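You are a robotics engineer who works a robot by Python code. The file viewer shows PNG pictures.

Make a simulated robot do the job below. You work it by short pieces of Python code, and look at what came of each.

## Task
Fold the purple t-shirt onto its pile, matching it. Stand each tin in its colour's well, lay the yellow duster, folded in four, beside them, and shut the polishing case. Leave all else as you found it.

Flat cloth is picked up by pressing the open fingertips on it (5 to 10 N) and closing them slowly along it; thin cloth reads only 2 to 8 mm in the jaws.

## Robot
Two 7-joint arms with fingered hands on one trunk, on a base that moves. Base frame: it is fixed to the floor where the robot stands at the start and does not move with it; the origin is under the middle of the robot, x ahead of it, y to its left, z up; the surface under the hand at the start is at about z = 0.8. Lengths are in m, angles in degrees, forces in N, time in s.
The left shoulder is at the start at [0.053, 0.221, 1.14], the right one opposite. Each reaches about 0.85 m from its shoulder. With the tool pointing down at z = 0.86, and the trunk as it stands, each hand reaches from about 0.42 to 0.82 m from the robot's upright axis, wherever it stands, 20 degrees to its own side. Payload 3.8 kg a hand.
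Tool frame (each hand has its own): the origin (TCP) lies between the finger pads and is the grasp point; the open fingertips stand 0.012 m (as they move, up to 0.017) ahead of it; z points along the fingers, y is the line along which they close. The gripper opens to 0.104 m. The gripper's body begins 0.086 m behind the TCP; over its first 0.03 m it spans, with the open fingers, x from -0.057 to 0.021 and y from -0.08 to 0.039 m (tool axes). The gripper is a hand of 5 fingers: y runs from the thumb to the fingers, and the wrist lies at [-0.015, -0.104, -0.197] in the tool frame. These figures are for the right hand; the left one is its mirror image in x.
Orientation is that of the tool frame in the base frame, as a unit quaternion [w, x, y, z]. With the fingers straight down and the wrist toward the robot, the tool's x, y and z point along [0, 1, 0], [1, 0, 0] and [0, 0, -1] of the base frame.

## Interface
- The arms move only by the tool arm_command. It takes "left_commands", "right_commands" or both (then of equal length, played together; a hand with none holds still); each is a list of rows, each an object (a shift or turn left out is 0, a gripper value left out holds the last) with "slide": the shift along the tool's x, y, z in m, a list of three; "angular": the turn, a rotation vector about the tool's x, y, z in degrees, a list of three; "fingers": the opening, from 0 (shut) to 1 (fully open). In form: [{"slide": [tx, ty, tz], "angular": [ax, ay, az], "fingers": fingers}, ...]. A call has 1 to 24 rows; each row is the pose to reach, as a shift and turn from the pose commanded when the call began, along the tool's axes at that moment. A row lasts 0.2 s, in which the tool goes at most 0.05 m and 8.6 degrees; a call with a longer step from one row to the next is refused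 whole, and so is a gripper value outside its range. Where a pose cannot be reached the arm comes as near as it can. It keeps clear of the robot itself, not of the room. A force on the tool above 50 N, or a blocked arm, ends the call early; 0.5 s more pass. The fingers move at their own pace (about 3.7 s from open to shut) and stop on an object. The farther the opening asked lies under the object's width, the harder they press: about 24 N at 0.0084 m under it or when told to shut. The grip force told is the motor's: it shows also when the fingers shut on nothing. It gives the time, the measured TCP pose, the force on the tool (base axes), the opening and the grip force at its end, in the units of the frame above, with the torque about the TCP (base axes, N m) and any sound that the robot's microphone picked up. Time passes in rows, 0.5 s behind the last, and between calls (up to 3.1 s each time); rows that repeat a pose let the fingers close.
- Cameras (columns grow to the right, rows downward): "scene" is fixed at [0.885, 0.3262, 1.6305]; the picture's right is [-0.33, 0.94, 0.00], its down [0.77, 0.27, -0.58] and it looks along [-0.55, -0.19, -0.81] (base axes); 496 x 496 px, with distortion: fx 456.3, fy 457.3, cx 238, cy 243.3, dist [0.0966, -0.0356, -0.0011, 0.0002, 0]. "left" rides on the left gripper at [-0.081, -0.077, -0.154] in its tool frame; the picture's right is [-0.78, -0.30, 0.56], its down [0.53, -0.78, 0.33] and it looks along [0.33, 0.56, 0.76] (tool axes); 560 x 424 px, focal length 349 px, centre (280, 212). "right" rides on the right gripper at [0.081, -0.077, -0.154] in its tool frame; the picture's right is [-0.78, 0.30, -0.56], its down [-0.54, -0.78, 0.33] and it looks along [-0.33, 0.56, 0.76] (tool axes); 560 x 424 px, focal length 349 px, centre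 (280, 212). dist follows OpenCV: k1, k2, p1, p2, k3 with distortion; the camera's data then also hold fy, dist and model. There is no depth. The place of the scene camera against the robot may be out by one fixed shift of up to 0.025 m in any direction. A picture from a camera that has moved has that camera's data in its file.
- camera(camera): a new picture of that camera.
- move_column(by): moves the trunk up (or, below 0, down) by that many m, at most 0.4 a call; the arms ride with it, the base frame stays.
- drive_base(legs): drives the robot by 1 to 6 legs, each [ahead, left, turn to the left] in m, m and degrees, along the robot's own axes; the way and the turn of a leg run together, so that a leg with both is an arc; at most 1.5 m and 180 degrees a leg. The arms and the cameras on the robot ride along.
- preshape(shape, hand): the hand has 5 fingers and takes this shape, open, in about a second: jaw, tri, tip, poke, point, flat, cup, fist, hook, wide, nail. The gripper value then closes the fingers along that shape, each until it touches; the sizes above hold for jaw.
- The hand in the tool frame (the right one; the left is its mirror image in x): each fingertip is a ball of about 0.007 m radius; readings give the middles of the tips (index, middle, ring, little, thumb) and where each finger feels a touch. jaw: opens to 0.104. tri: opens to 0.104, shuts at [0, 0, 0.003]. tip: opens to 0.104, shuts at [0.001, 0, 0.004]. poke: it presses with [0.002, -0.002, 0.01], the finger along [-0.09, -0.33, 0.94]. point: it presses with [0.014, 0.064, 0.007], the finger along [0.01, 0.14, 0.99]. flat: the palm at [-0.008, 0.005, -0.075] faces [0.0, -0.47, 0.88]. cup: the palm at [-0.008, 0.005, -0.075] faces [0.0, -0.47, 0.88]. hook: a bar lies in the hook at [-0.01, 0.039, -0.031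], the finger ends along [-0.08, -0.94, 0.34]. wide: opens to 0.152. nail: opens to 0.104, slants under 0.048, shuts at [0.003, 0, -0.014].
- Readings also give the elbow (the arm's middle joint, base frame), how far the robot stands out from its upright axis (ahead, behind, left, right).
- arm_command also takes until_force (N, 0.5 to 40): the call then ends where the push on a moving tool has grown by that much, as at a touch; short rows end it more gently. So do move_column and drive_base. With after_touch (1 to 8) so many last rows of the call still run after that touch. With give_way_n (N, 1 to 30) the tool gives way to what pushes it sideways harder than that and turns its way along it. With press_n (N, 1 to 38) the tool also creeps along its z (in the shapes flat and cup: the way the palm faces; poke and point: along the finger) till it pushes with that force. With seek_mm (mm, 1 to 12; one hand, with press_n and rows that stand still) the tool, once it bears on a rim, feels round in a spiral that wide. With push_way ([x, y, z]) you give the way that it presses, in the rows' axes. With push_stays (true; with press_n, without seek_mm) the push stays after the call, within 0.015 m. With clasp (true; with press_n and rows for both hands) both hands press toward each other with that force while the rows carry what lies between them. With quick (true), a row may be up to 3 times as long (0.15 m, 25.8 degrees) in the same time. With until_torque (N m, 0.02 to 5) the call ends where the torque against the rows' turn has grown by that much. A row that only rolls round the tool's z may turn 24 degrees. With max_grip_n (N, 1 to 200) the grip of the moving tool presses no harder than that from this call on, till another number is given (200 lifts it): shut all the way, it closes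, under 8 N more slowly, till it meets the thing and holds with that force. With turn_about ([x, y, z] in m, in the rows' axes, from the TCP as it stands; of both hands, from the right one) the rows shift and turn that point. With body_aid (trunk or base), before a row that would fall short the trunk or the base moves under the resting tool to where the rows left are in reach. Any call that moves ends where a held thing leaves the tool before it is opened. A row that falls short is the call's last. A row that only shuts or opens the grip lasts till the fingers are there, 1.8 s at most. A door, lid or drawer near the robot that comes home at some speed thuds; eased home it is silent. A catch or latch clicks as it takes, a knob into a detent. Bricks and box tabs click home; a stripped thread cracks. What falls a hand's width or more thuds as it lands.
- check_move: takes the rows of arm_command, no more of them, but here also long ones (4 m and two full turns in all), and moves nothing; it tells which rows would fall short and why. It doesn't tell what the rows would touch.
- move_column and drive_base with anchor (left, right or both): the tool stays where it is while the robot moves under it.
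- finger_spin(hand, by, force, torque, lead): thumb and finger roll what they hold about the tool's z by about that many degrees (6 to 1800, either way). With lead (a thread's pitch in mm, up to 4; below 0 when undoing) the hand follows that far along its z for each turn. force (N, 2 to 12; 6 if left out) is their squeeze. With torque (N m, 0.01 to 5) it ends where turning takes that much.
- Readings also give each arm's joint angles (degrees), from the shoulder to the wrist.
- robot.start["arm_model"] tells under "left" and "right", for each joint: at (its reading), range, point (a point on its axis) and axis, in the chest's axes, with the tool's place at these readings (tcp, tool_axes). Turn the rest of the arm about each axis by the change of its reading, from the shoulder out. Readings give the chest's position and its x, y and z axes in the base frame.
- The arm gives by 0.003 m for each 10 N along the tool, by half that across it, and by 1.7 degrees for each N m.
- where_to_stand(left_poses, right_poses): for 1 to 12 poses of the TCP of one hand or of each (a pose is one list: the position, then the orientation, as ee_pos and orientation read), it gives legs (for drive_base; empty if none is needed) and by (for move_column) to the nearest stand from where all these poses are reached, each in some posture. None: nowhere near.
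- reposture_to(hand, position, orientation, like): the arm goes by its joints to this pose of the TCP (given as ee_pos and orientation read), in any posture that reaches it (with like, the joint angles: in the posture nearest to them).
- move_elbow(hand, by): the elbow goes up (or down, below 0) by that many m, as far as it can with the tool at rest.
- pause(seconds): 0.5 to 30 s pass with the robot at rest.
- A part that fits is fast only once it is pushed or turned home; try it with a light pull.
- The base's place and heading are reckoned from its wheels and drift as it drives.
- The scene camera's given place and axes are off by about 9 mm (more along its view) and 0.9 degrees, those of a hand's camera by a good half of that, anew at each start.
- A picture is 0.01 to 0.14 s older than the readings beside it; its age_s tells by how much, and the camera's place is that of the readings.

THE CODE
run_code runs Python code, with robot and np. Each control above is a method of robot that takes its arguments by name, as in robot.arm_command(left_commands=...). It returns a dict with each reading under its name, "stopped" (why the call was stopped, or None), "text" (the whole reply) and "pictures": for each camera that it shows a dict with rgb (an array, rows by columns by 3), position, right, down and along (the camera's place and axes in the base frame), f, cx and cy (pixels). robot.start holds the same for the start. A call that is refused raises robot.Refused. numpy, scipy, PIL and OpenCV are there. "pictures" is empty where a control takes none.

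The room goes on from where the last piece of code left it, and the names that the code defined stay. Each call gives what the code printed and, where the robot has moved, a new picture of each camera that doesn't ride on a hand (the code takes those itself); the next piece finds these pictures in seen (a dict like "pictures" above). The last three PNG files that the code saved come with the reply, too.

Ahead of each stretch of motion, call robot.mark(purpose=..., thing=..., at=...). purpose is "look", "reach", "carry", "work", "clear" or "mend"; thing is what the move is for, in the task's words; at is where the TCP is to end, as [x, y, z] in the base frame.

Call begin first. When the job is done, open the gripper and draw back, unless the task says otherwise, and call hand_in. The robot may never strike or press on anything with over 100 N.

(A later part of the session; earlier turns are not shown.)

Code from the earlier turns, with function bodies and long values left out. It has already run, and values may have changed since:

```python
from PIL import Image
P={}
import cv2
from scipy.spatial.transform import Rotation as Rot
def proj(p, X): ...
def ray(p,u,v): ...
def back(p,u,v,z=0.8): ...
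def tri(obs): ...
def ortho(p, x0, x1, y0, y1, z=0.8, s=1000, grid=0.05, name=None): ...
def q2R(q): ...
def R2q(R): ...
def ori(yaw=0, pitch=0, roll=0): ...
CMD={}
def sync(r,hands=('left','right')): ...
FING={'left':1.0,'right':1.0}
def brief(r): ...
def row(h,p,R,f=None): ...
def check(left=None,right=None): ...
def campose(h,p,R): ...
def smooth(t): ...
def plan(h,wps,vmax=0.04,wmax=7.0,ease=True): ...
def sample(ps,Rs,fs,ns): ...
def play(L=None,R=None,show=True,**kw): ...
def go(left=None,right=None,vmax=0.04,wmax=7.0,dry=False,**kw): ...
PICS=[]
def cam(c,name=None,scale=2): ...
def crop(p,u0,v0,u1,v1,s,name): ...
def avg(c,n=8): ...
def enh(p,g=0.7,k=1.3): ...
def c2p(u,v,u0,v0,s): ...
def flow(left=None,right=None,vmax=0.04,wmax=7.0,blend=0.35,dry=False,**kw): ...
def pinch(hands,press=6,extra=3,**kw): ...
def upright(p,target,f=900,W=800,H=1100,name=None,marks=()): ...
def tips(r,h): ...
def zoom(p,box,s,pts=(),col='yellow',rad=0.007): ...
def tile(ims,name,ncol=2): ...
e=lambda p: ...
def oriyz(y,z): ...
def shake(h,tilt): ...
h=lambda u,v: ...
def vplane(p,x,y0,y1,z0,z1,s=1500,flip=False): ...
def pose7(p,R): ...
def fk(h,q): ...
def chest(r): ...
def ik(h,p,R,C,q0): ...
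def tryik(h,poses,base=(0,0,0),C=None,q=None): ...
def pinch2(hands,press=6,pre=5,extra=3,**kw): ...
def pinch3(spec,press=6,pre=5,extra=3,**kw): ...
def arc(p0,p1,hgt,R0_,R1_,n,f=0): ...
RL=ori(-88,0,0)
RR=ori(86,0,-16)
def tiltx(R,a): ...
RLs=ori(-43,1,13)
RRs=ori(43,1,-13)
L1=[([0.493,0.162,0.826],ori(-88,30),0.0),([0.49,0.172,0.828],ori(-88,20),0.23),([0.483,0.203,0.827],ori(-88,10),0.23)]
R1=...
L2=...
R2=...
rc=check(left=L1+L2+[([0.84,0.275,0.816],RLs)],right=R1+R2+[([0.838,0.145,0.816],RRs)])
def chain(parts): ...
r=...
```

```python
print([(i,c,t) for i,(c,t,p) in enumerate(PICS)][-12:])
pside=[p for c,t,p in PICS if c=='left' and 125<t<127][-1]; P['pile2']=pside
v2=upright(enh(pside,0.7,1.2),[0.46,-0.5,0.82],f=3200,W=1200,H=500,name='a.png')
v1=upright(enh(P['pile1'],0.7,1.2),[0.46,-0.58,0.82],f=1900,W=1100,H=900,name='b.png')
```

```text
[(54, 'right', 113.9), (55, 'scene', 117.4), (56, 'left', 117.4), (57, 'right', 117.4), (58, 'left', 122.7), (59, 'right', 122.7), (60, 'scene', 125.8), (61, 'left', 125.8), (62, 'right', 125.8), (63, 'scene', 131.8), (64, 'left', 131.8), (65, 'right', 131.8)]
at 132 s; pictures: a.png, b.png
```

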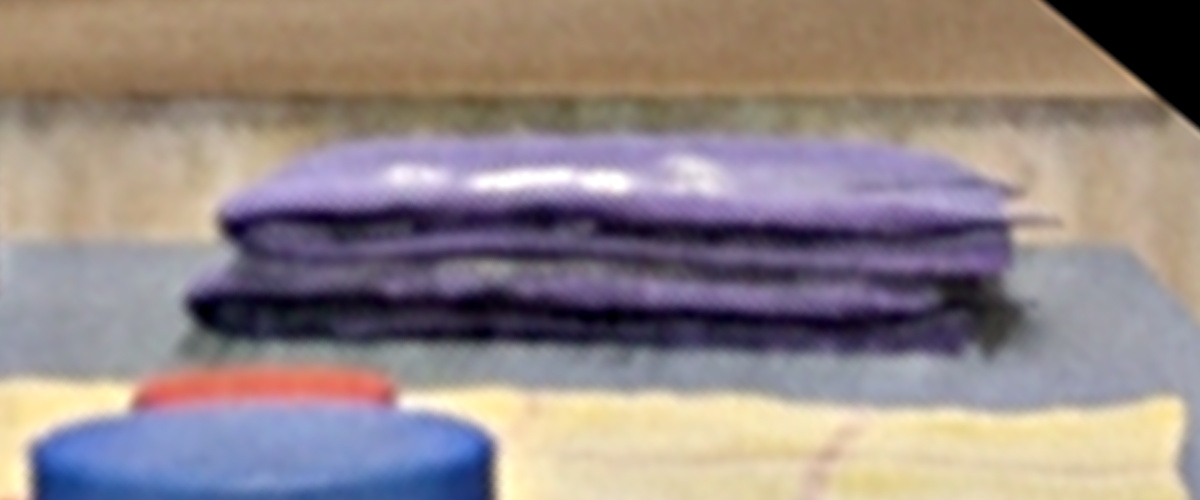

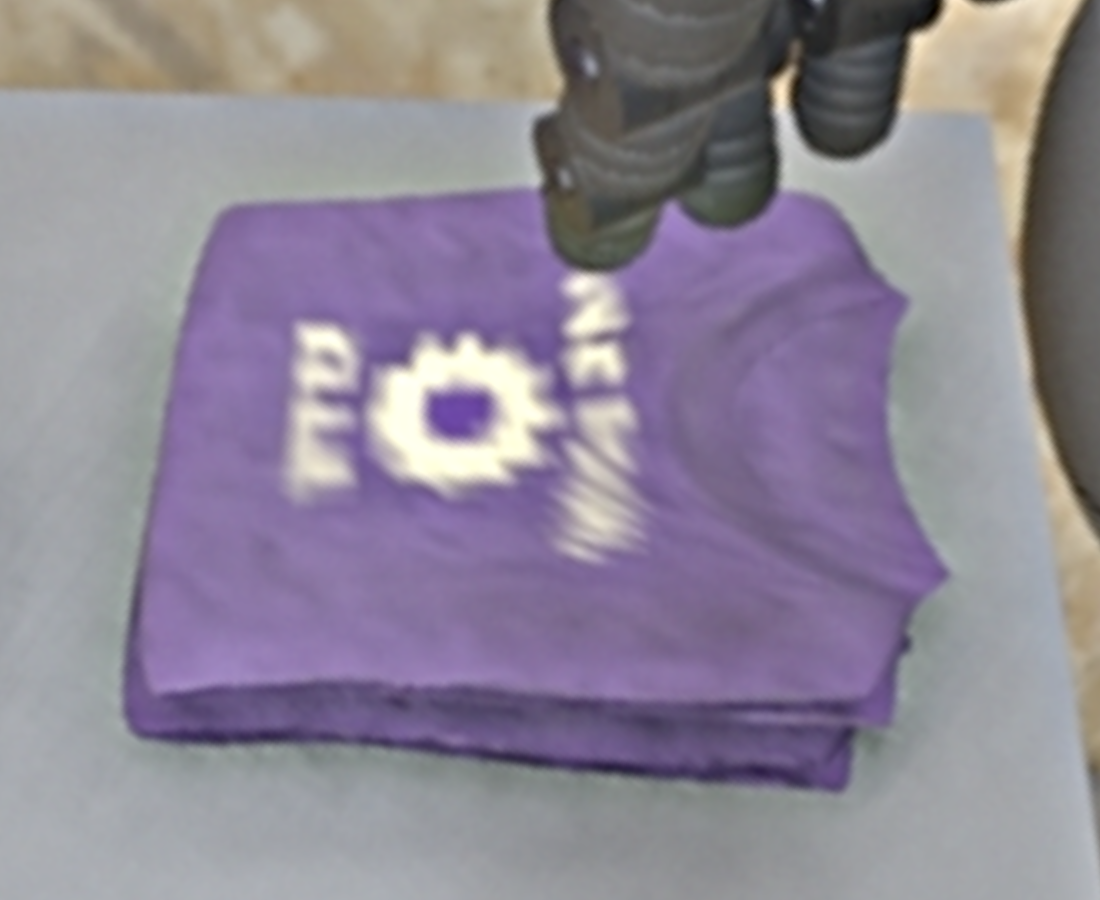

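```python
for nm,uv in [('far-left',(158,694)),('far-right',(225,208)),('near-left',(872,697)),('near-right',(830,205)),('neckL',(950,575)),('neckR',(908,300)),('mid right',(520,190)),('mid left',(520,688)),('far mid',(170,420))]:
    print(nm,back(v1,*uv,0.834).round(3))
print('bottom',back(v1,130,730,0.806).round(3),back(v1,845,790,0.803).round(3))
r=flow(left=[([0.847,0.274,0.822],RLs,0.34)],right=[([0.838,0.145,0.822],RRs,0.34)],vmax=0.02)
robot.mark(purpose='work',thing='purple t-shirt (pinch the shoulders)',at=[0.843,0.274,0.815])
r=pinch3({'left':[-0.004,0,0],'right':[-0.004,0,0]},pre=6)
tile([Image.fromarray(enh(cam('left'))['rgb']),Image.fromarray(enh(cam('right'))['rgb'])],'a.png')
```

```text
far-left [ 0.556 -0.488  0.834]
far-right [ 0.564 -0.658  0.834]
near-left [ 0.374 -0.495  0.834]
near-right [ 0.377 -0.668  0.834]
neckL [ 0.351 -0.533  0.834]
neckR [ 0.356 -0.63   0.834]
mid right [ 0.474 -0.67   0.834]
mid left [ 0.464 -0.494  0.834]
far mid [ 0.568 -0.575  0.834]
bottom [ 0.569 -0.492  0.806] [ 0.377 -0.484  0.803]
t 133.2 stopped None
  left [0.8469, 0.276, 0.819] y [ 0.73 -0.68  0.01] z [ 0.16  0.16 -0.97] F [-0.2, 0.2, 0.3] w 0.0344 g 0.0 J [80.7, 3.3, -66.3, 26.6, 66.8, -44.3, -28.0]
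  right [0.8382, 0.1451, 0.8167] y [0.73 0.68 0.01] z [ 0.16 -0.16 -0.97] F [0.1, 0.1, 0.2] w 0.0341 g 0.0 J [86.9, 6.7, -92.8, 31.9, 88.5, -38.8, -22.5]
  left joints allow a turn about the tool's z of [0.0, 0.0]
  right joints allow a turn about the tool's z of [0.0, 0.0]
t 137.5 stopped None
  left [0.8448, 0.276, 0.8171] y [ 0.73 -0.68  0.02] z [ 0.17  0.15 -0.97] F [1.1, -0.9, 5.8] w 0.0093 g 23.6 J [79.9, 4.3, -66.2, 28.4, 66.1, -43.9, -27.1]
  right [0.8347, 0.1466, 0.8147] y [0.73 0.69 0.02] z [ 0.17 -0.15 -0.97] F [-0.6, 2.3, 5.6] w 0.0089 g 23.8 J [86.6, 8.0, -93.1, 34.4, 87.5, -37.9, -21.0]
  left_mean force [1.55, -1.21, 6.99]
  right_mean force [0.17, 2.06, 5.93]
  left joints allow a turn about the tool's z of [0.0, -70.0]
  right joints allow a turn about the tool's z of [0.0, 0.0]
at 138 s; pictures: scene, a.png
```

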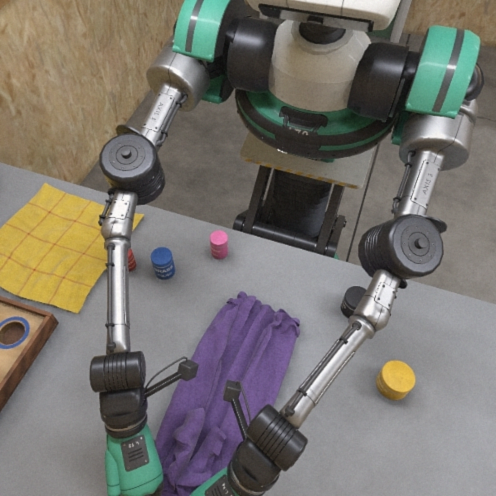

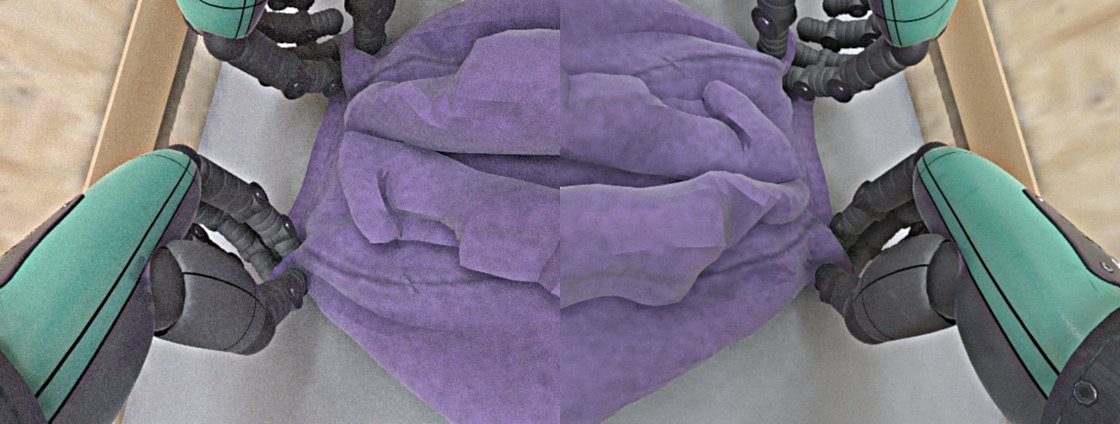

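```python
s=seen['scene']
def purple(p):
    x=p['rgb'].astype(float); return (x[...,2]-x[...,1]>0.16*(x[...,1]+20))&(x[...,0]-x[...,1]>0.04*(x[...,1]+20))&(x[...,2]>x[...,0])
def pmask(p,x0,x1,y0,y1,z,s=1000):
    I=np.array(ortho(p,x0,x1,y0,y1,z=z,s=s,grid=0)); m=purple({'rgb':cv2.GaussianBlur(I,(0,0),1.5)})
    return m
m=pmask(s,0.4,0.7,0.05,0.4,0.808); 
for y in (0.18,0.2,0.22,0.24,0.26,0.28,0.3):
    c=m[:,int((0.4-y)*1000)]; print(y,round(0.7-np.where(c)[0].max()/1000,3) if c.any() else None,end='; ')
xe=0.508
L=arc(CMD['left'][0],[xe+0.002,0.287,0.838],0.145,CMD['left'][1],tiltx(ori(-43,0,6),12),22)
R=arc(CMD['right'][0],[xe-0.002,0.156,0.838],0.145,CMD['right'][1],tiltx(ori(43,0,-6),12),22)
print(max(np.linalg.norm(L[i+1][0]-L[i][0]) for i in range(21)))
rc=check(left=L,right=R)
if rc['text'].startswith('every row'):
    robot.mark(purpose='work',thing='purple t-shirt (fold in half, shoulders onto the hem)',at=[xe,0.287,0.838])
    r=play(L,R)
    s=avg('scene',3); l=avg('left',4); rr=avg('right',4)
    ortho(enh(s),0.38,0.76,0.0,0.42,z=0.812,s=2200,grid=0.02,name='a.png')
    tile([ortho(enh(l),0.42,0.72,0.08,0.36,z=0.815,s=2000,grid=0.02),ortho(enh(rr),0.42,0.72,0.08,0.36,z=0.815,s=2000,grid=0.02),Image.fromarray(enh(l)['rgb']),Image.fromarray(enh(rr)['rgb'])],'b.png')
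```

```text
0.18 0.445; 0.2 0.448; 0.22 0.454; 0.24 0.457; 0.26 0.462; 0.28 0.462; 0.3 0.465; 0.02997826568447176
every row is in reach
left fingertips at the last pose, as now bent (base frame): [[0.515, 0.275, 0.833], [0.525, 0.289, 0.837], [0.532, 0.304, 0.842], [0.54, 0.312, 0.86], [0.506, 0.289, 0.834]]
right fingertips at the last pose, as now bent (base frame): [[0.514, 0.166, 0.832], [0.523, 0.153, 0.837], [0.529, 0.138, 0.843], [0.538, 0.13, 0.859], [0.504, 0.153, 0.835]]
t 142.5 stopped None
  left [0.5085, 0.2885, 0.8349] y [ 0.72 -0.68  0.14] z [ 0.27  0.09 -0.96] F [-0.2, -0.8, 1.0] w 0.007 g 23.8 J [55.3, 59.0, -75.3, 137.9, 20.1, -61.1, 38.7]
  right [0.5067, 0.1547, 0.8357] y [0.72 0.68 0.14] z [ 0.27 -0.08 -0.96] F [0.2, 1.0, 0.5] w 0.0084 g 23.8 J [90.1, 52.2, -109.3, 136.5, 19.3, -58.8, 59.7]
  left joints allow a turn about the tool's z of [230.0, -70.0]
  right joints allow a turn about the tool's z of [100.0, -230.0]
at 143 s; pictures: scene, a.png, b.png
```

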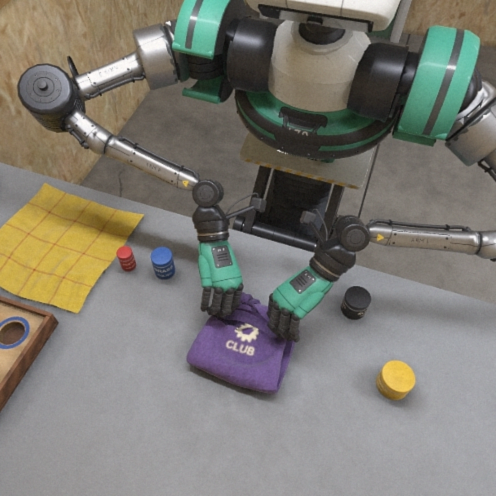

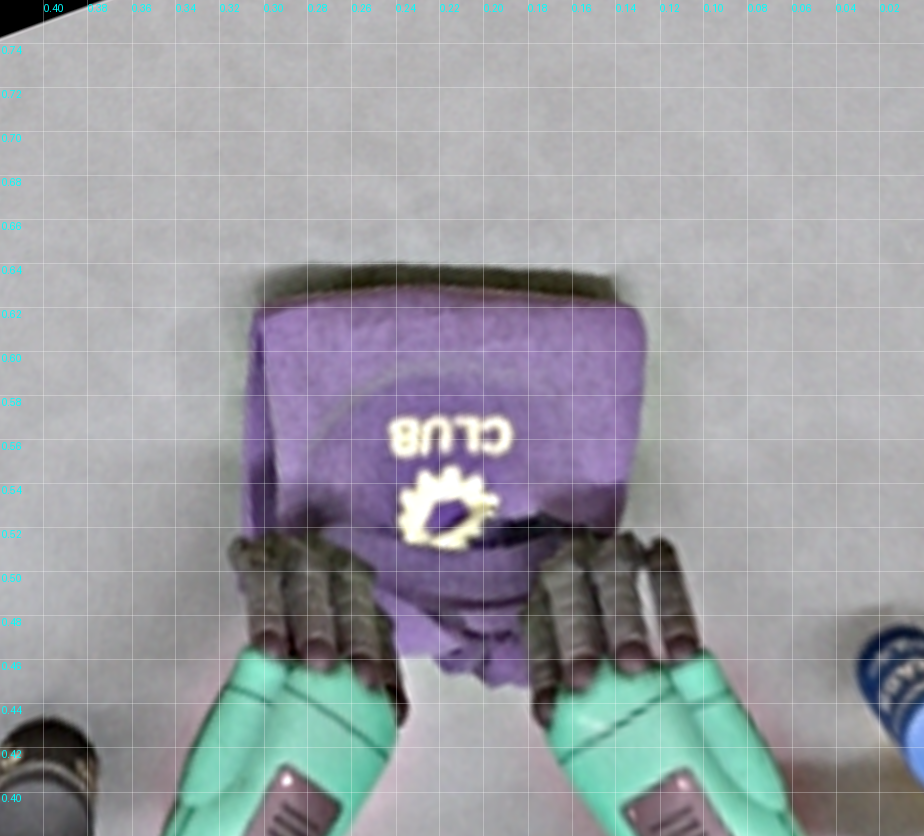

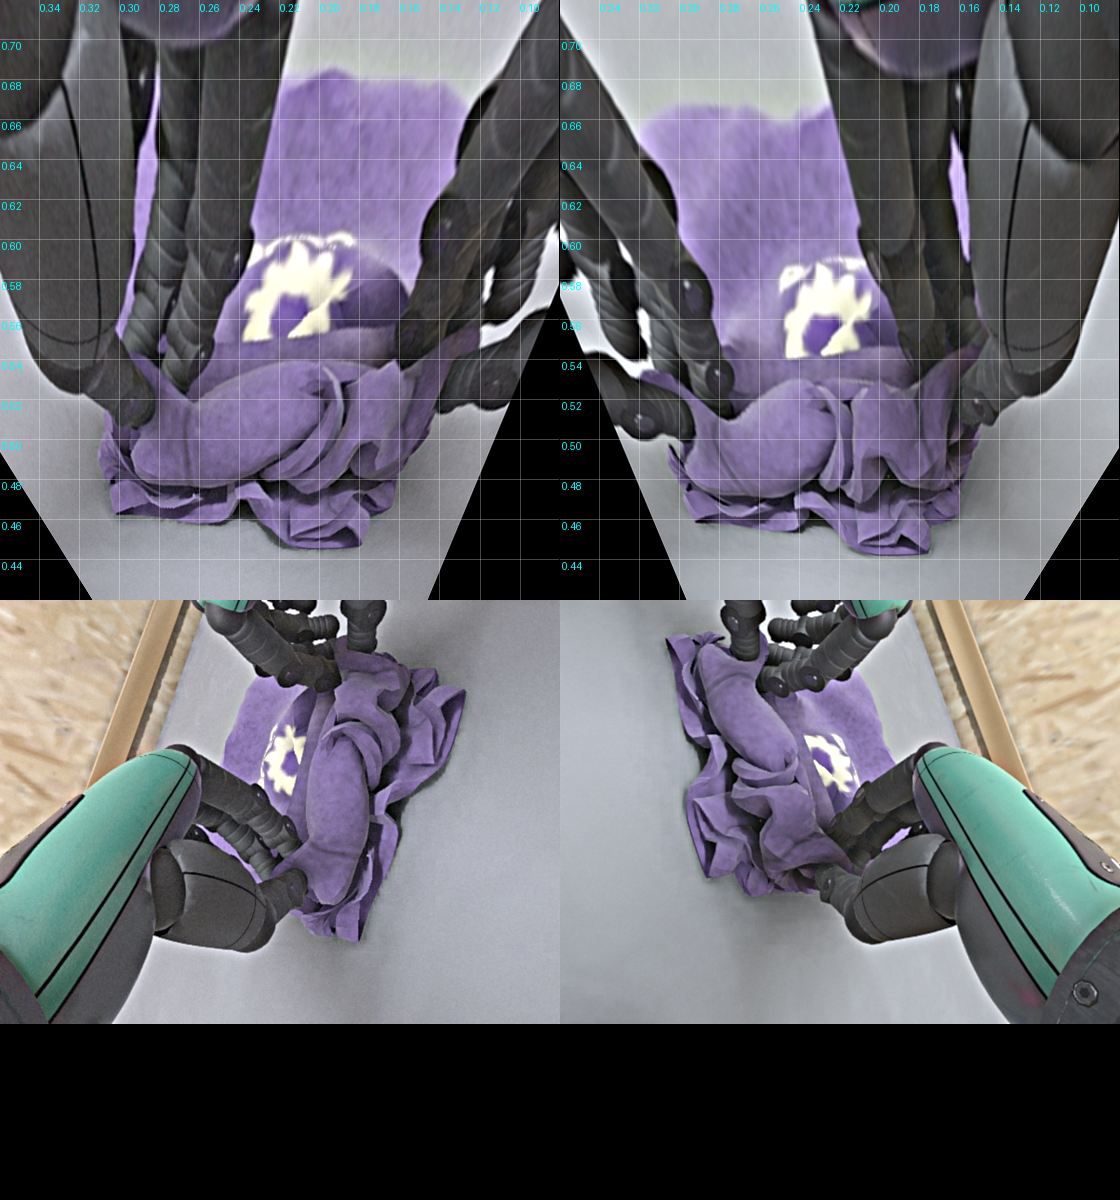

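```python
RLe=tiltx(ori(-43,0,6),12); RRe=tiltx(ori(43,0,-6),12)
W=[(0.53,0.895),(0.61,0.962),(0.685,0.958),(0.625,0.95),(0.565,0.89),(0.548,0.842)]
Lw=[([x+0.002,0.286,z],RLe,0) for x,z in W]; Rw=[([x-0.002,0.157,z],RRe,0) for x,z in W]
rc=check(left=Lw,right=Rw)
if rc['text'].startswith('every row'):
    robot.mark(purpose='mend',thing='purple t-shirt (move the cross fold to match the pile)',at=[0.55,0.286,0.842])
    r=flow(left=Lw,right=Rw,vmax=0.024)
    s=avg('scene',3); l=avg('left',4); rr=avg('right',4)
    ortho(enh(s),0.38,0.76,0.0,0.42,z=0.825,s=2200,grid=0.02,name='a.png')
    tile([Image.fromarray(enh(l)['rgb']),Image.fromarray(enh(rr)['rgb'])],'b.png')
```

```text
every row is in reach
left fingertips at the last pose, as now bent (base frame): [[0.554, 0.273, 0.835], [0.565, 0.288, 0.84], [0.572, 0.304, 0.846], [0.578, 0.313, 0.863], [0.546, 0.288, 0.838]]
right fingertips at the last pose, as now bent (base frame): [[0.554, 0.167, 0.836], [0.563, 0.154, 0.841], [0.569, 0.139, 0.847], [0.576, 0.131, 0.862], [0.544, 0.154, 0.839]]
t 147.5 stopped None
  left [0.5493, 0.287, 0.8387] y [ 0.72 -0.68  0.15] z [ 0.27  0.08 -0.96] F [0.0, -0.5, 0.9] w 0.007 g 23.4 J [58.9, 56.2, -74.2, 130.9, 25.6, -58.1, 35.0]
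  right [0.5475, 0.1558, 0.8393] y [0.72 0.68 0.15] z [ 0.27 -0.08 -0.96] F [0.1, 0.6, 0.6] w 0.0054 g 24.2 J [90.8, 50.7, -106.5, 129.5, 24.8, -53.9, 55.3]
  left joints allow a turn about the tool's z of [220.0, -110.0]
  right joints allow a turn about the tool's z of [110.0, -40.0]
at 148 s; pictures: scene, a.png, b.png
```

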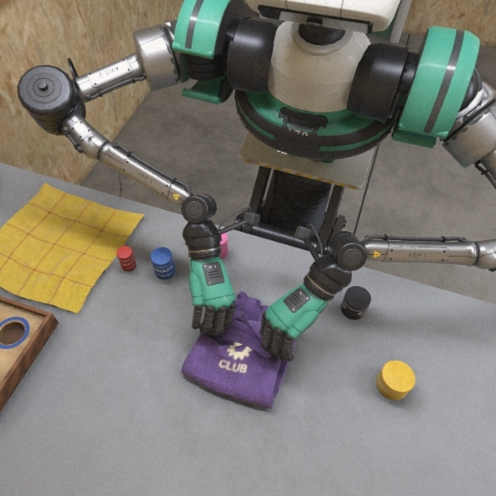

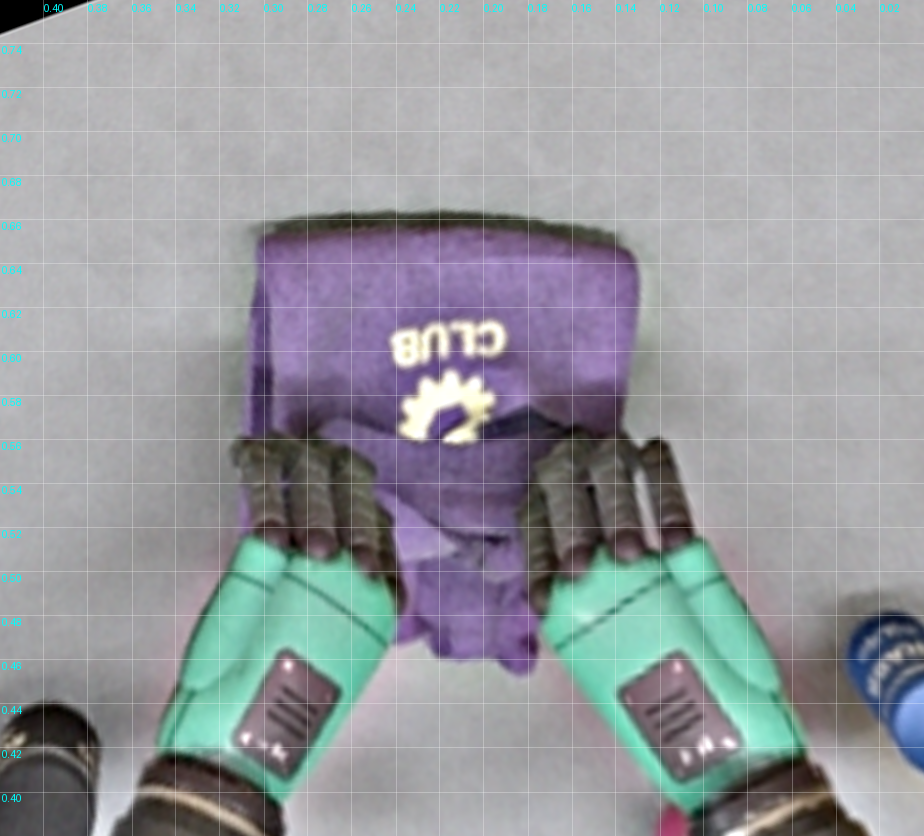

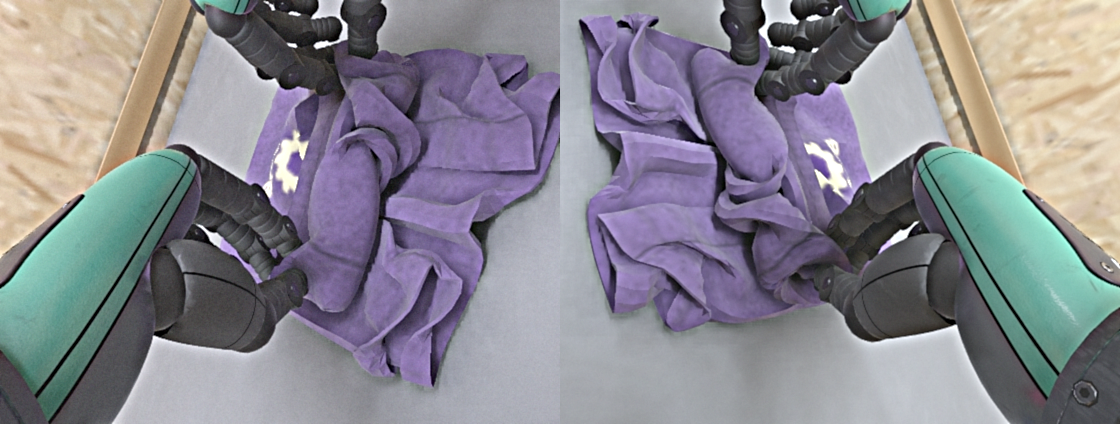

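```python
RLc=ori(-16,0,-8); RRc=ori(16,0,8)
pl_=[([0.375,-0.512,1.05],RLc),([0.46,-0.512,0.94],RLc),([0.55,-0.512,0.86],RLc)]
pr_=[([0.375,-0.648,1.05],RRc),([0.46,-0.648,0.94],RRc),([0.55,-0.648,0.86],RRc)]
print(robot.where_to_stand(left_poses=[pose7(*x) for x in pl_],right_poses=[pose7(*x) for x in pr_])['text'])
for B in [(-0.08,-0.27,-20),(-0.1,-0.3,-15),(-0.06,-0.22,-30)]:
    print(B); tryik('left',pl_,B); tryik('right',pr_,B)
```

```text
legs: [[0.0, -0.45, 0.0]]
by: -0.1
(-0.08, -0.27, -20)
left [ 0.375 -0.512  1.05 ] err mm 0 deg 0 [  84.    9.  -59.   99.   41. -106.   75.] elbow [ 0.32 -0.16  1.08] wrist [ 0.29 -0.44  1.24]
left [ 0.46  -0.512  0.94 ] err mm 0 deg 0 [ 76.  14. -64.  88.  35. -87.  68.] elbow [ 0.32 -0.13  1.04] wrist [ 0.37 -0.44  1.13]
left [ 0.55  -0.512  0.86 ] err mm 0 deg 0 [ 75.   9. -66.  64.  34. -68.  58.] elbow [ 0.31 -0.15  1.03] wrist [ 0.46 -0.44  1.05]
right [ 0.375 -0.648  1.05 ] err mm 0 deg 0 [ 99.  61. -74.  96.  99. -69.   3.] elbow [-0.02 -0.78  1.15] wrist [ 0.29 -0.72  1.24]
right [ 0.46  -0.648  0.94 ] err mm 0 deg 0 [ 90.  46. -78.  77.  94. -58.  -6.] elbow [ 0.04 -0.75  1.11] wrist [ 0.37 -0.72  1.13]
right [ 0.55  -0.648  0.86 ] err mm 0 deg 0 [ 86.  19. -75.  33.  99. -55. -28.] elbow [ 0.14 -0.65  1.09] wrist [ 0.46 -0.72  1.05]
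(-0.1, -0.3, -15)
left [ 0.375 -0.512  1.05 ] err mm 0 deg 0 [  85.    9.  -59.   98.   43. -102.   71.] elbow [ 0.29 -0.15  1.09] wrist [ 0.29 -0.44  1.24]
left [ 0.46  -0.512  0.94 ] err mm 0 deg 0 [ 77.  12. -65.  85.  37. -83.  63.] elbow [ 0.29 -0.14  1.05] wrist [ 0.37 -0.44  1.13]
left [ 0.55  -0.512  0.86 ] err mm 0 deg 0 [ 76.   5. -66.  57.  37. -64.  52.] elbow [ 0.28 -0.17  1.04] wrist [ 0.46 -0.44  1.05]
right [ 0.375 -0.648  1.05 ] err mm 0 deg 0 [101.  64. -76. 100.  97. -68.   8.] elbow [-0.02 -0.81  1.15] wrist [ 0.29 -0.72  1.24]
right [ 0.46  -0.648  0.94 ] err mm 0 deg 0 [ 91.  50. -81.  81.  93. -56.   0.] elbow [ 0.05 -0.78  1.12] wrist [ 0.37 -0.72  1.13]
right [ 0.55  -0.648  0.86 ] err mm 0 deg 0 [ 86.  26. -78.  41.  98. -52. -20.] elbow [ 0.13 -0.69  1.09] wrist [ 0.46 -0.72  1.05]
(-0.06, -0.22, -30)
left [ 0.375 -0.512  1.05 ] err mm 0 deg 0 [  83.   11.  -57.  100.   38. -111.   79.] elbow [ 0.36 -0.17  1.08] wrist [ 0.29 -0.44  1.24]
left [ 0.46  -0.512  0.94 ] err mm 0 deg 0 [ 74.  18. -62.  92.  32. -92.  74.] elbow [ 0.36 -0.13  1.04] wrist [ 0.37 -0.44  1.13]
left [ 0.55  -0.512  0.86 ] err mm 0 deg 0 [ 72.  17. -64.  71.  31. -73.  65.] elbow [ 0.36 -0.13  1.03] wrist [ 0.46 -0.44  1.05]
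right [ 0.375 -0.648  1.05 ] err mm 0 deg 0 [ 95.  47. -67.  83.  98. -74.  -8.] elbow [-0.03 -0.72  1.14] wrist [ 0.29 -0.72  1.24]
right [ 0.46  -0.648  0.94 ] err mm 0 deg 0 [ 88.  31. -71.  61.  95. -64. -19.] elbow [ 0.05 -0.68  1.1 ] wrist [ 0.37 -0.72  1.13]
right [ 0.55  -0.648  0.86 ] err mm 19 deg 2 [ 85.  -1. -30.  11.  61. -61. -45.] elbow [ 0.14 -0.56  1.1 ] wrist [ 0.44 -0.7   1.05]
at 148 s; pictures: scene
```

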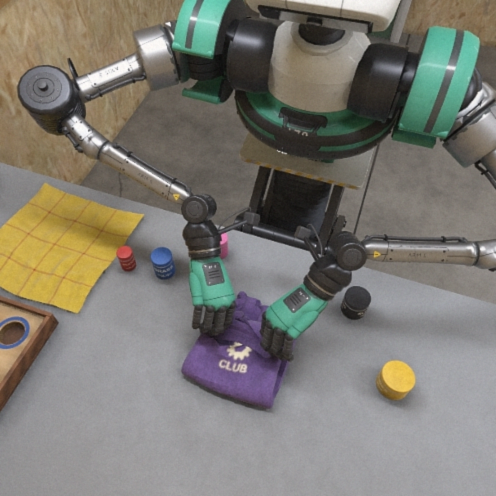

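```python
B=(0.0,-0.2,-15); tryik('left',pl_,B); tryik('right',pr_,B)
pl,Rl=CMD['left']; pr,Rr=CMD['right']
L0=[(pl+[-0.001*k,0,0.0012*k],Rl,0.3) for k in range(1,6)]; R0_=[(pr+[-0.001*k,0,0.0012*k],Rr,0.3) for k in range(1,6)]
Lw=[([0.54,0.288,0.89],ori(-38,3,6),0.36),([0.60,0.286,0.905],ori(-25,1,-3),0.36),([0.644,0.283,0.87],RLc,0.36)]
Rw=[([0.537,0.154,0.89],ori(38,3,-6),0.36),([0.597,0.15,0.905],ori(25,1,3),0.36),([0.639,0.149,0.87],RRc,0.36)]
rc=check(left=Lw+[([0.644,0.283,0.816],RLc)],right=Rw+[([0.639,0.149,0.816],RRc)])
if rc['text'].startswith('every row'):
    sv=dict(CMD); CMD['left']=L0[-1][:2]; CMD['right']=R0_[-1][:2]; D=flow(left=Lw,right=Rw,vmax=0.028,dry=True); CMD.update(sv)
    robot.mark(purpose='reach',thing='purple t-shirt (from the shoulders to the corners of the fold)',at=[0.644,0.283,0.816])
    r=play(L0+D['left'],R0_+D['right'])
    s=avg('scene',3); l=avg('left',4); rr=avg('right',4)
    ortho(enh(s),0.38,0.76,0.0,0.42,z=0.815,s=2200,grid=0.02,name='a.png')
    tile([ortho(enh(l),0.52,0.74,0.08,0.36,z=0.812,s=2000,grid=0.02),ortho(enh(rr),0.52,0.74,0.08,0.36,z=0.812,s=2000,grid=0.02),Image.fromarray(enh(l)['rgb']),Image.fromarray(enh(rr)['rgb'])],'b.png')
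```

```text
left [ 0.375 -0.512  1.05 ] err mm 0 deg 0 [  84.  -14.  -62.   88.   33. -109.   78.] elbow [ 0.35 -0.16  1.09] wrist [ 0.29 -0.44  1.24]
left [ 0.46  -0.512  0.94 ] err mm 0 deg 0 [ 76.  -7. -68.  79.  29. -90.  73.] elbow [ 0.36 -0.13  1.04] wrist [ 0.37 -0.44  1.13]
left [ 0.55  -0.512  0.86 ] err mm 0 deg 0 [ 75.  -9. -69.  57.  28. -71.  64.] elbow [ 0.35 -0.13  1.04] wrist [ 0.46 -0.44  1.05]
right [ 0.375 -0.648  1.05 ] err mm 0 deg 0 [109.  86. -84. 106. 109. -70.  -9.] elbow [-0.03 -0.72  1.15] wrist [ 0.29 -0.72  1.24]
right [ 0.46  -0.648  0.94 ] err mm 0 deg 0 [ 98.  73. -90.  92. 106. -54. -14.] elbow [ 0.04 -0.72  1.14] wrist [ 0.37 -0.72  1.13]
right [ 0.55  -0.648  0.86 ] err mm 0 deg 0 [ 89.  52. -90.  65. 110. -49. -25.] elbow [ 0.14 -0.68  1.11] wrist [ 0.46 -0.72  1.05]
every row is in reach
left fingertips at the last pose, as now bent (base frame): [[0.653, 0.273, 0.81], [0.656, 0.292, 0.808], [0.656, 0.31, 0.808], [0.662, 0.325, 0.82], [0.64, 0.284, 0.813]]
right fingertips at the last pose, as now bent (base frame): [[0.651, 0.156, 0.81], [0.652, 0.14, 0.807], [0.652, 0.122, 0.809], [0.658, 0.107, 0.819], [0.636, 0.147, 0.813]]
t 150.6 stopped None
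  left [0.6437, 0.2843, 0.866] y [ 0.96 -0.28 -0.01] z [-0.04 -0.12 -0.99] F [0.1, 0.0, 0.2] w 0.0372 g 0.1 J [66.0, 43.4, -65.2, 106.7, 48.2, -65.8, 46.6]
  right [0.6399, 0.147, 0.8666] y [ 0.96  0.27 -0.01] z [-0.04  0.13 -0.99] F [0.1, -0.1, -0.2] w 0.038 g 0.0 J [94.6, 44.1, -98.7, 106.6, 56.5, -52.1, 61.6]
  left joints allow a turn about the tool's z of [150.0, -150.0]
  right joints allow a turn about the tool's z of [150.0, -160.0]
at 151 s; pictures: scene, a.png, b.png
```

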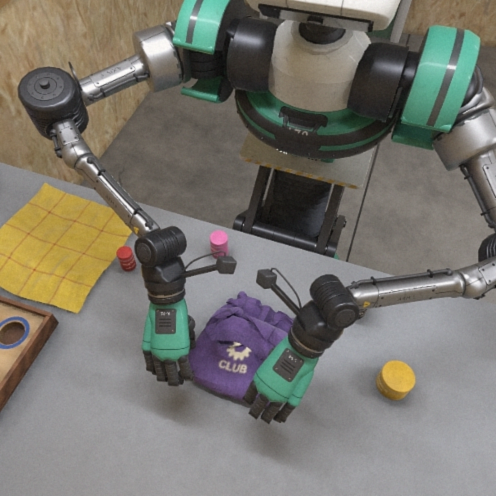

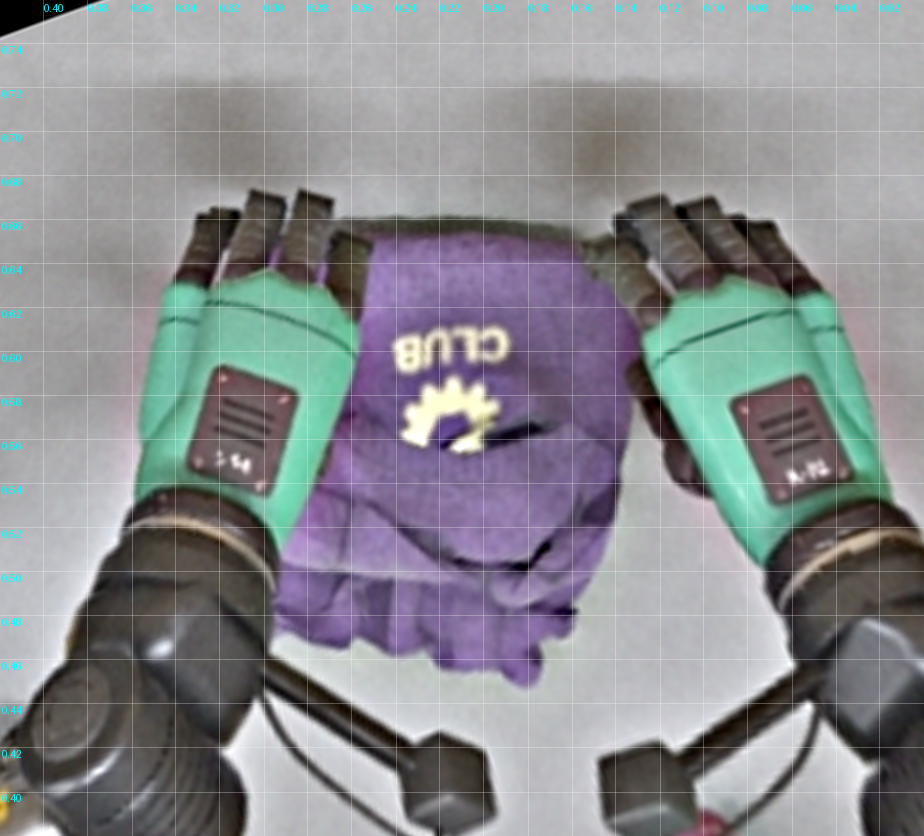

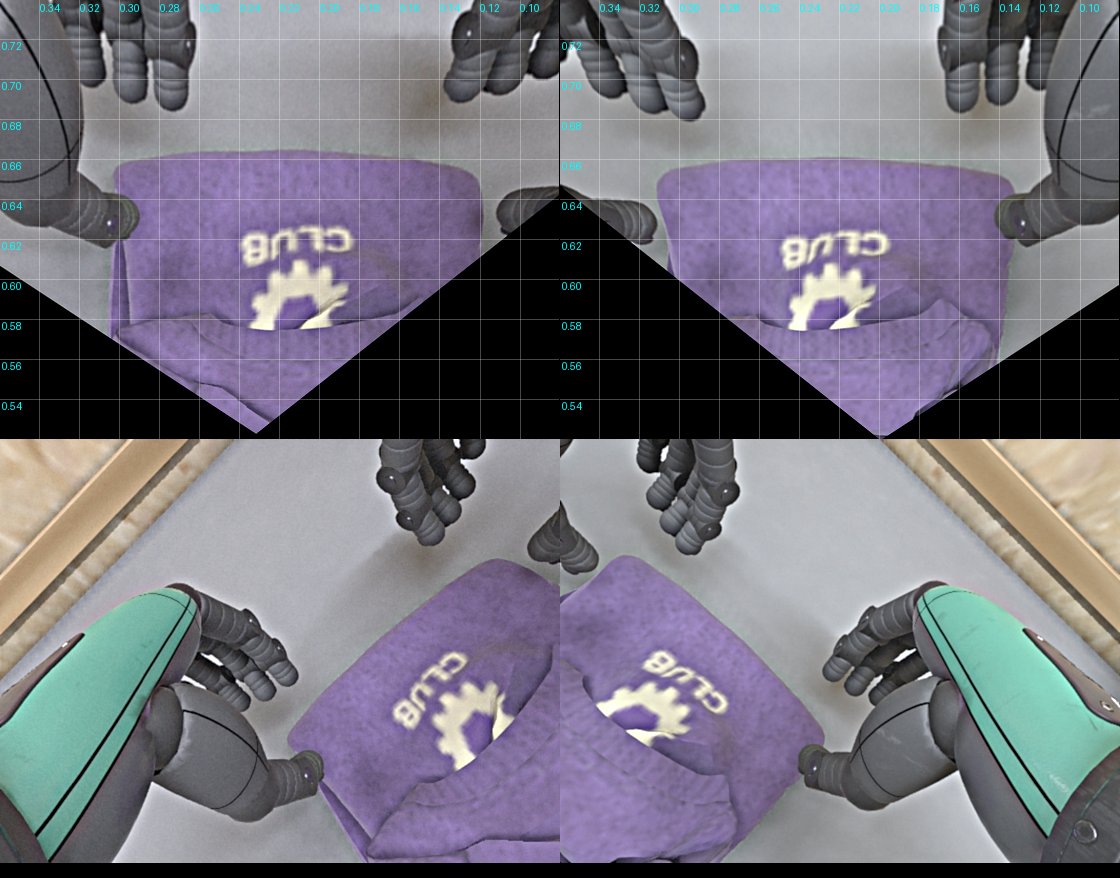

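```python
RLc=ori(-22,0,-8); RRc=ori(22,0,8)
r=flow(left=[([0.644,0.276,0.826],RLc,0.38)],right=[([0.640,0.158,0.826],RRc,0.38)],vmax=0.02)
robot.mark(purpose='work',thing='purple t-shirt (pinch the fold)',at=[0.632,0.28,0.817])
r=pinch3({'left':[-0.011,0.004,0],'right':[-0.011,-0.004,0]},pre=7,press=7)
tile([Image.fromarray(enh(cam('left'))['rgb']),Image.fromarray(enh(cam('right'))['rgb'])],'a.png')
ortho(enh(cam('scene')),0.38,0.76,0.0,0.42,z=0.815,s=2200,grid=0.02,name='b.png')
```

```text
t 152.1 stopped None
  left [0.6429, 0.2777, 0.8223] y [ 0.93 -0.38 -0.01] z [-0.06 -0.12 -0.99] F [0.2, 0.2, 1.4] w 0.0389 g 0.0 J [62.6, 42.4, -67.0, 102.5, 49.0, -58.3, 38.8]
  right [0.6405, 0.1557, 0.8225] y [ 0.93  0.37 -0.01] z [-0.06  0.13 -0.99] F [0.3, -0.3, 0.5] w 0.0396 g 0.1 J [90.0, 41.9, -100.2, 101.9, 55.7, -45.2, 55.3]
  left joints allow a turn about the tool's z of [130.0, -160.0]
  right joints allow a turn about the tool's z of [160.0, -20.0]
t 156.4 stopped None
  left [0.6323, 0.2792, 0.8171] y [ 0.93 -0.38 -0.  ] z [-0.05 -0.13 -0.99] F [1.7, -1.7, 7.7] w 0.0122 g 24.3 J [61.0, 43.8, -67.0, 104.7, 47.5, -57.7, 40.1]
  right [0.6301, 0.1547, 0.8138] y [0.93 0.37 0.  ] z [-0.05  0.13 -0.99] F [2.3, 1.2, 7.7] w 0.0121 g 23.7 J [88.3, 43.1, -100.1, 103.9, 52.3, -44.8, 57.5]
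  left_mean force [1.67, -1.6, 7.54]
  right_mean force [2.36, 0.93, 7.48]
  left joints allow a turn about the tool's z of [150.0, -150.0]
  right joints allow a turn about the tool's z of [170.0, -20.0]
at 156 s; pictures: scene, a.png, b.png
```

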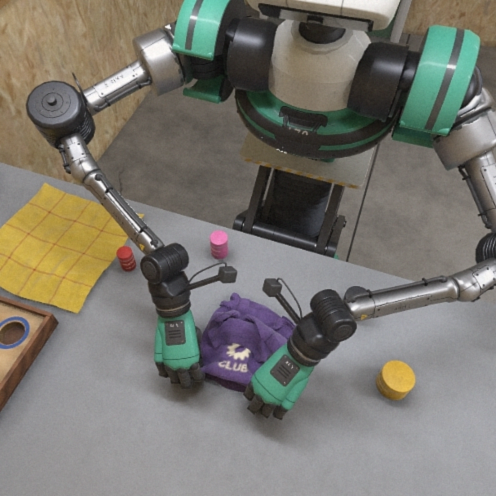

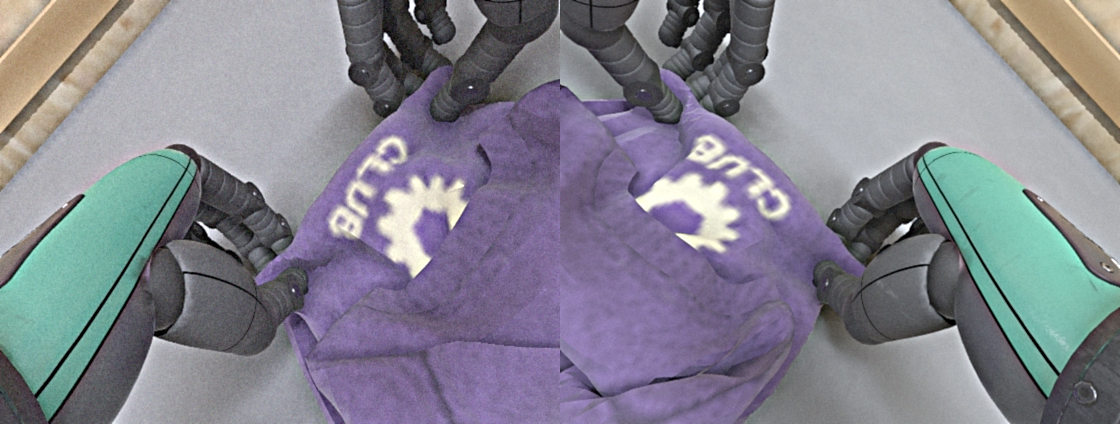

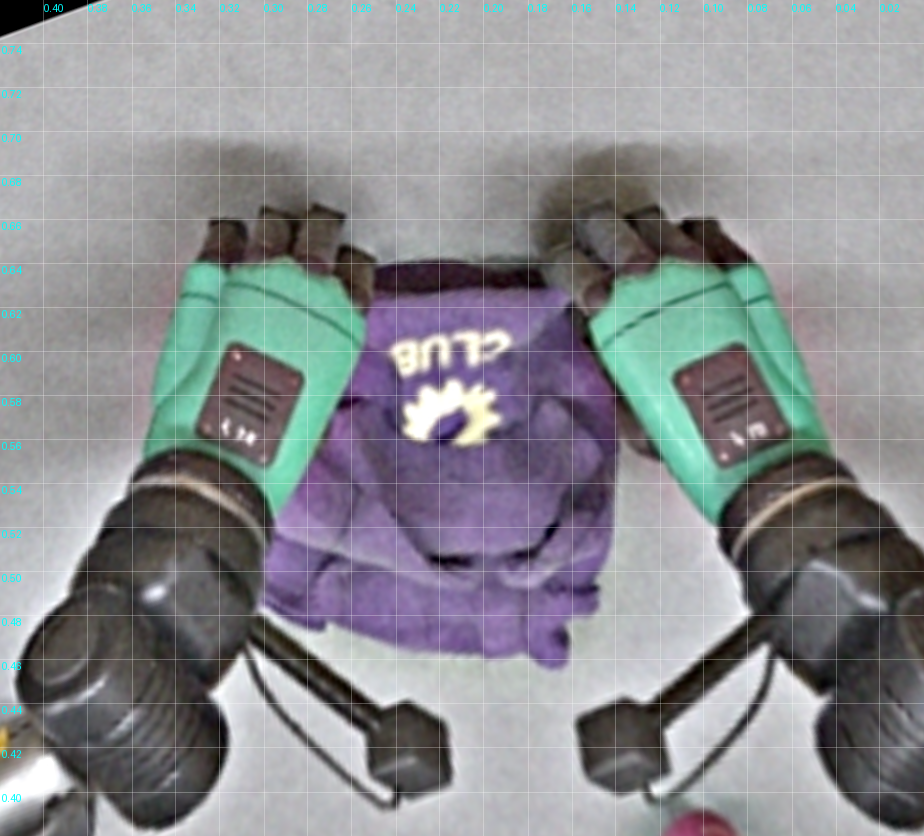

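```python
W=[(0.625,0.88,2),(0.59,1.0,8),(0.585,1.11,14)]
Lw=[([x+0.001,0.281,z],ori(-22,p_,-8),0) for x,z,p_ in W]; Rw=[([x-0.001,0.153,z],ori(22,p_,8),0) for x,z,p_ in W]
rc=check(left=Lw,right=Rw)
if rc['text'].startswith('every row'):
    robot.mark(purpose='carry',thing='purple t-shirt (folded) to its pile',at=[0.55,-0.515,0.86])
    r=flow(left=Lw,right=Rw,vmax=0.025)
    s=avg('scene',3); l=avg('left',3); rr=avg('right',3)
    crop(enh(s),140,200,340,400,4,'a.png')
    tile([vplane(enh(l),0.575,0.07,0.37,0.85,1.17,2000),vplane(enh(rr),0.575,0.07,0.37,0.85,1.17,2000),Image.fromarray(enh(l)['rgb']),Image.fromarray(enh(rr)['rgb'])],'b.png')
```

```text
every row is in reach
left fingertips at the last pose, as now bent (base frame): [[0.599, 0.27, 1.107], [0.604, 0.285, 1.105], [0.606, 0.303, 1.105], [0.612, 0.318, 1.115], [0.583, 0.279, 1.107]]
right fingertips at the last pose, as now bent (base frame): [[0.597, 0.166, 1.107], [0.602, 0.15, 1.104], [0.604, 0.131, 1.105], [0.61, 0.116, 1.116], [0.581, 0.155, 1.107]]
t 159.9 stopped None
  left [0.5873, 0.2813, 1.1067] y [ 0.9  -0.36  0.24] z [ 0.17 -0.21 -0.96] F [-0.2, -0.8, 0.1] w 0.0062 g 23.5 J [81.6, 49.1, -47.8, 124.4, 64.7, -80.1, 46.9]
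  right [0.5849, 0.1539, 1.1063] y [0.9  0.37 0.23] z [ 0.16  0.21 -0.96] F [0.2, 1.3, -0.3] w 0.0081 g 23.5 J [112.2, 54.6, -81.0, 123.7, 73.5, -63.9, 55.5]
  left joints allow a turn about the tool's z of [200.0, -160.0]
  right joints allow a turn about the tool's z of [160.0, -200.0]
at 160 s; pictures: scene, a.png, b.png
```

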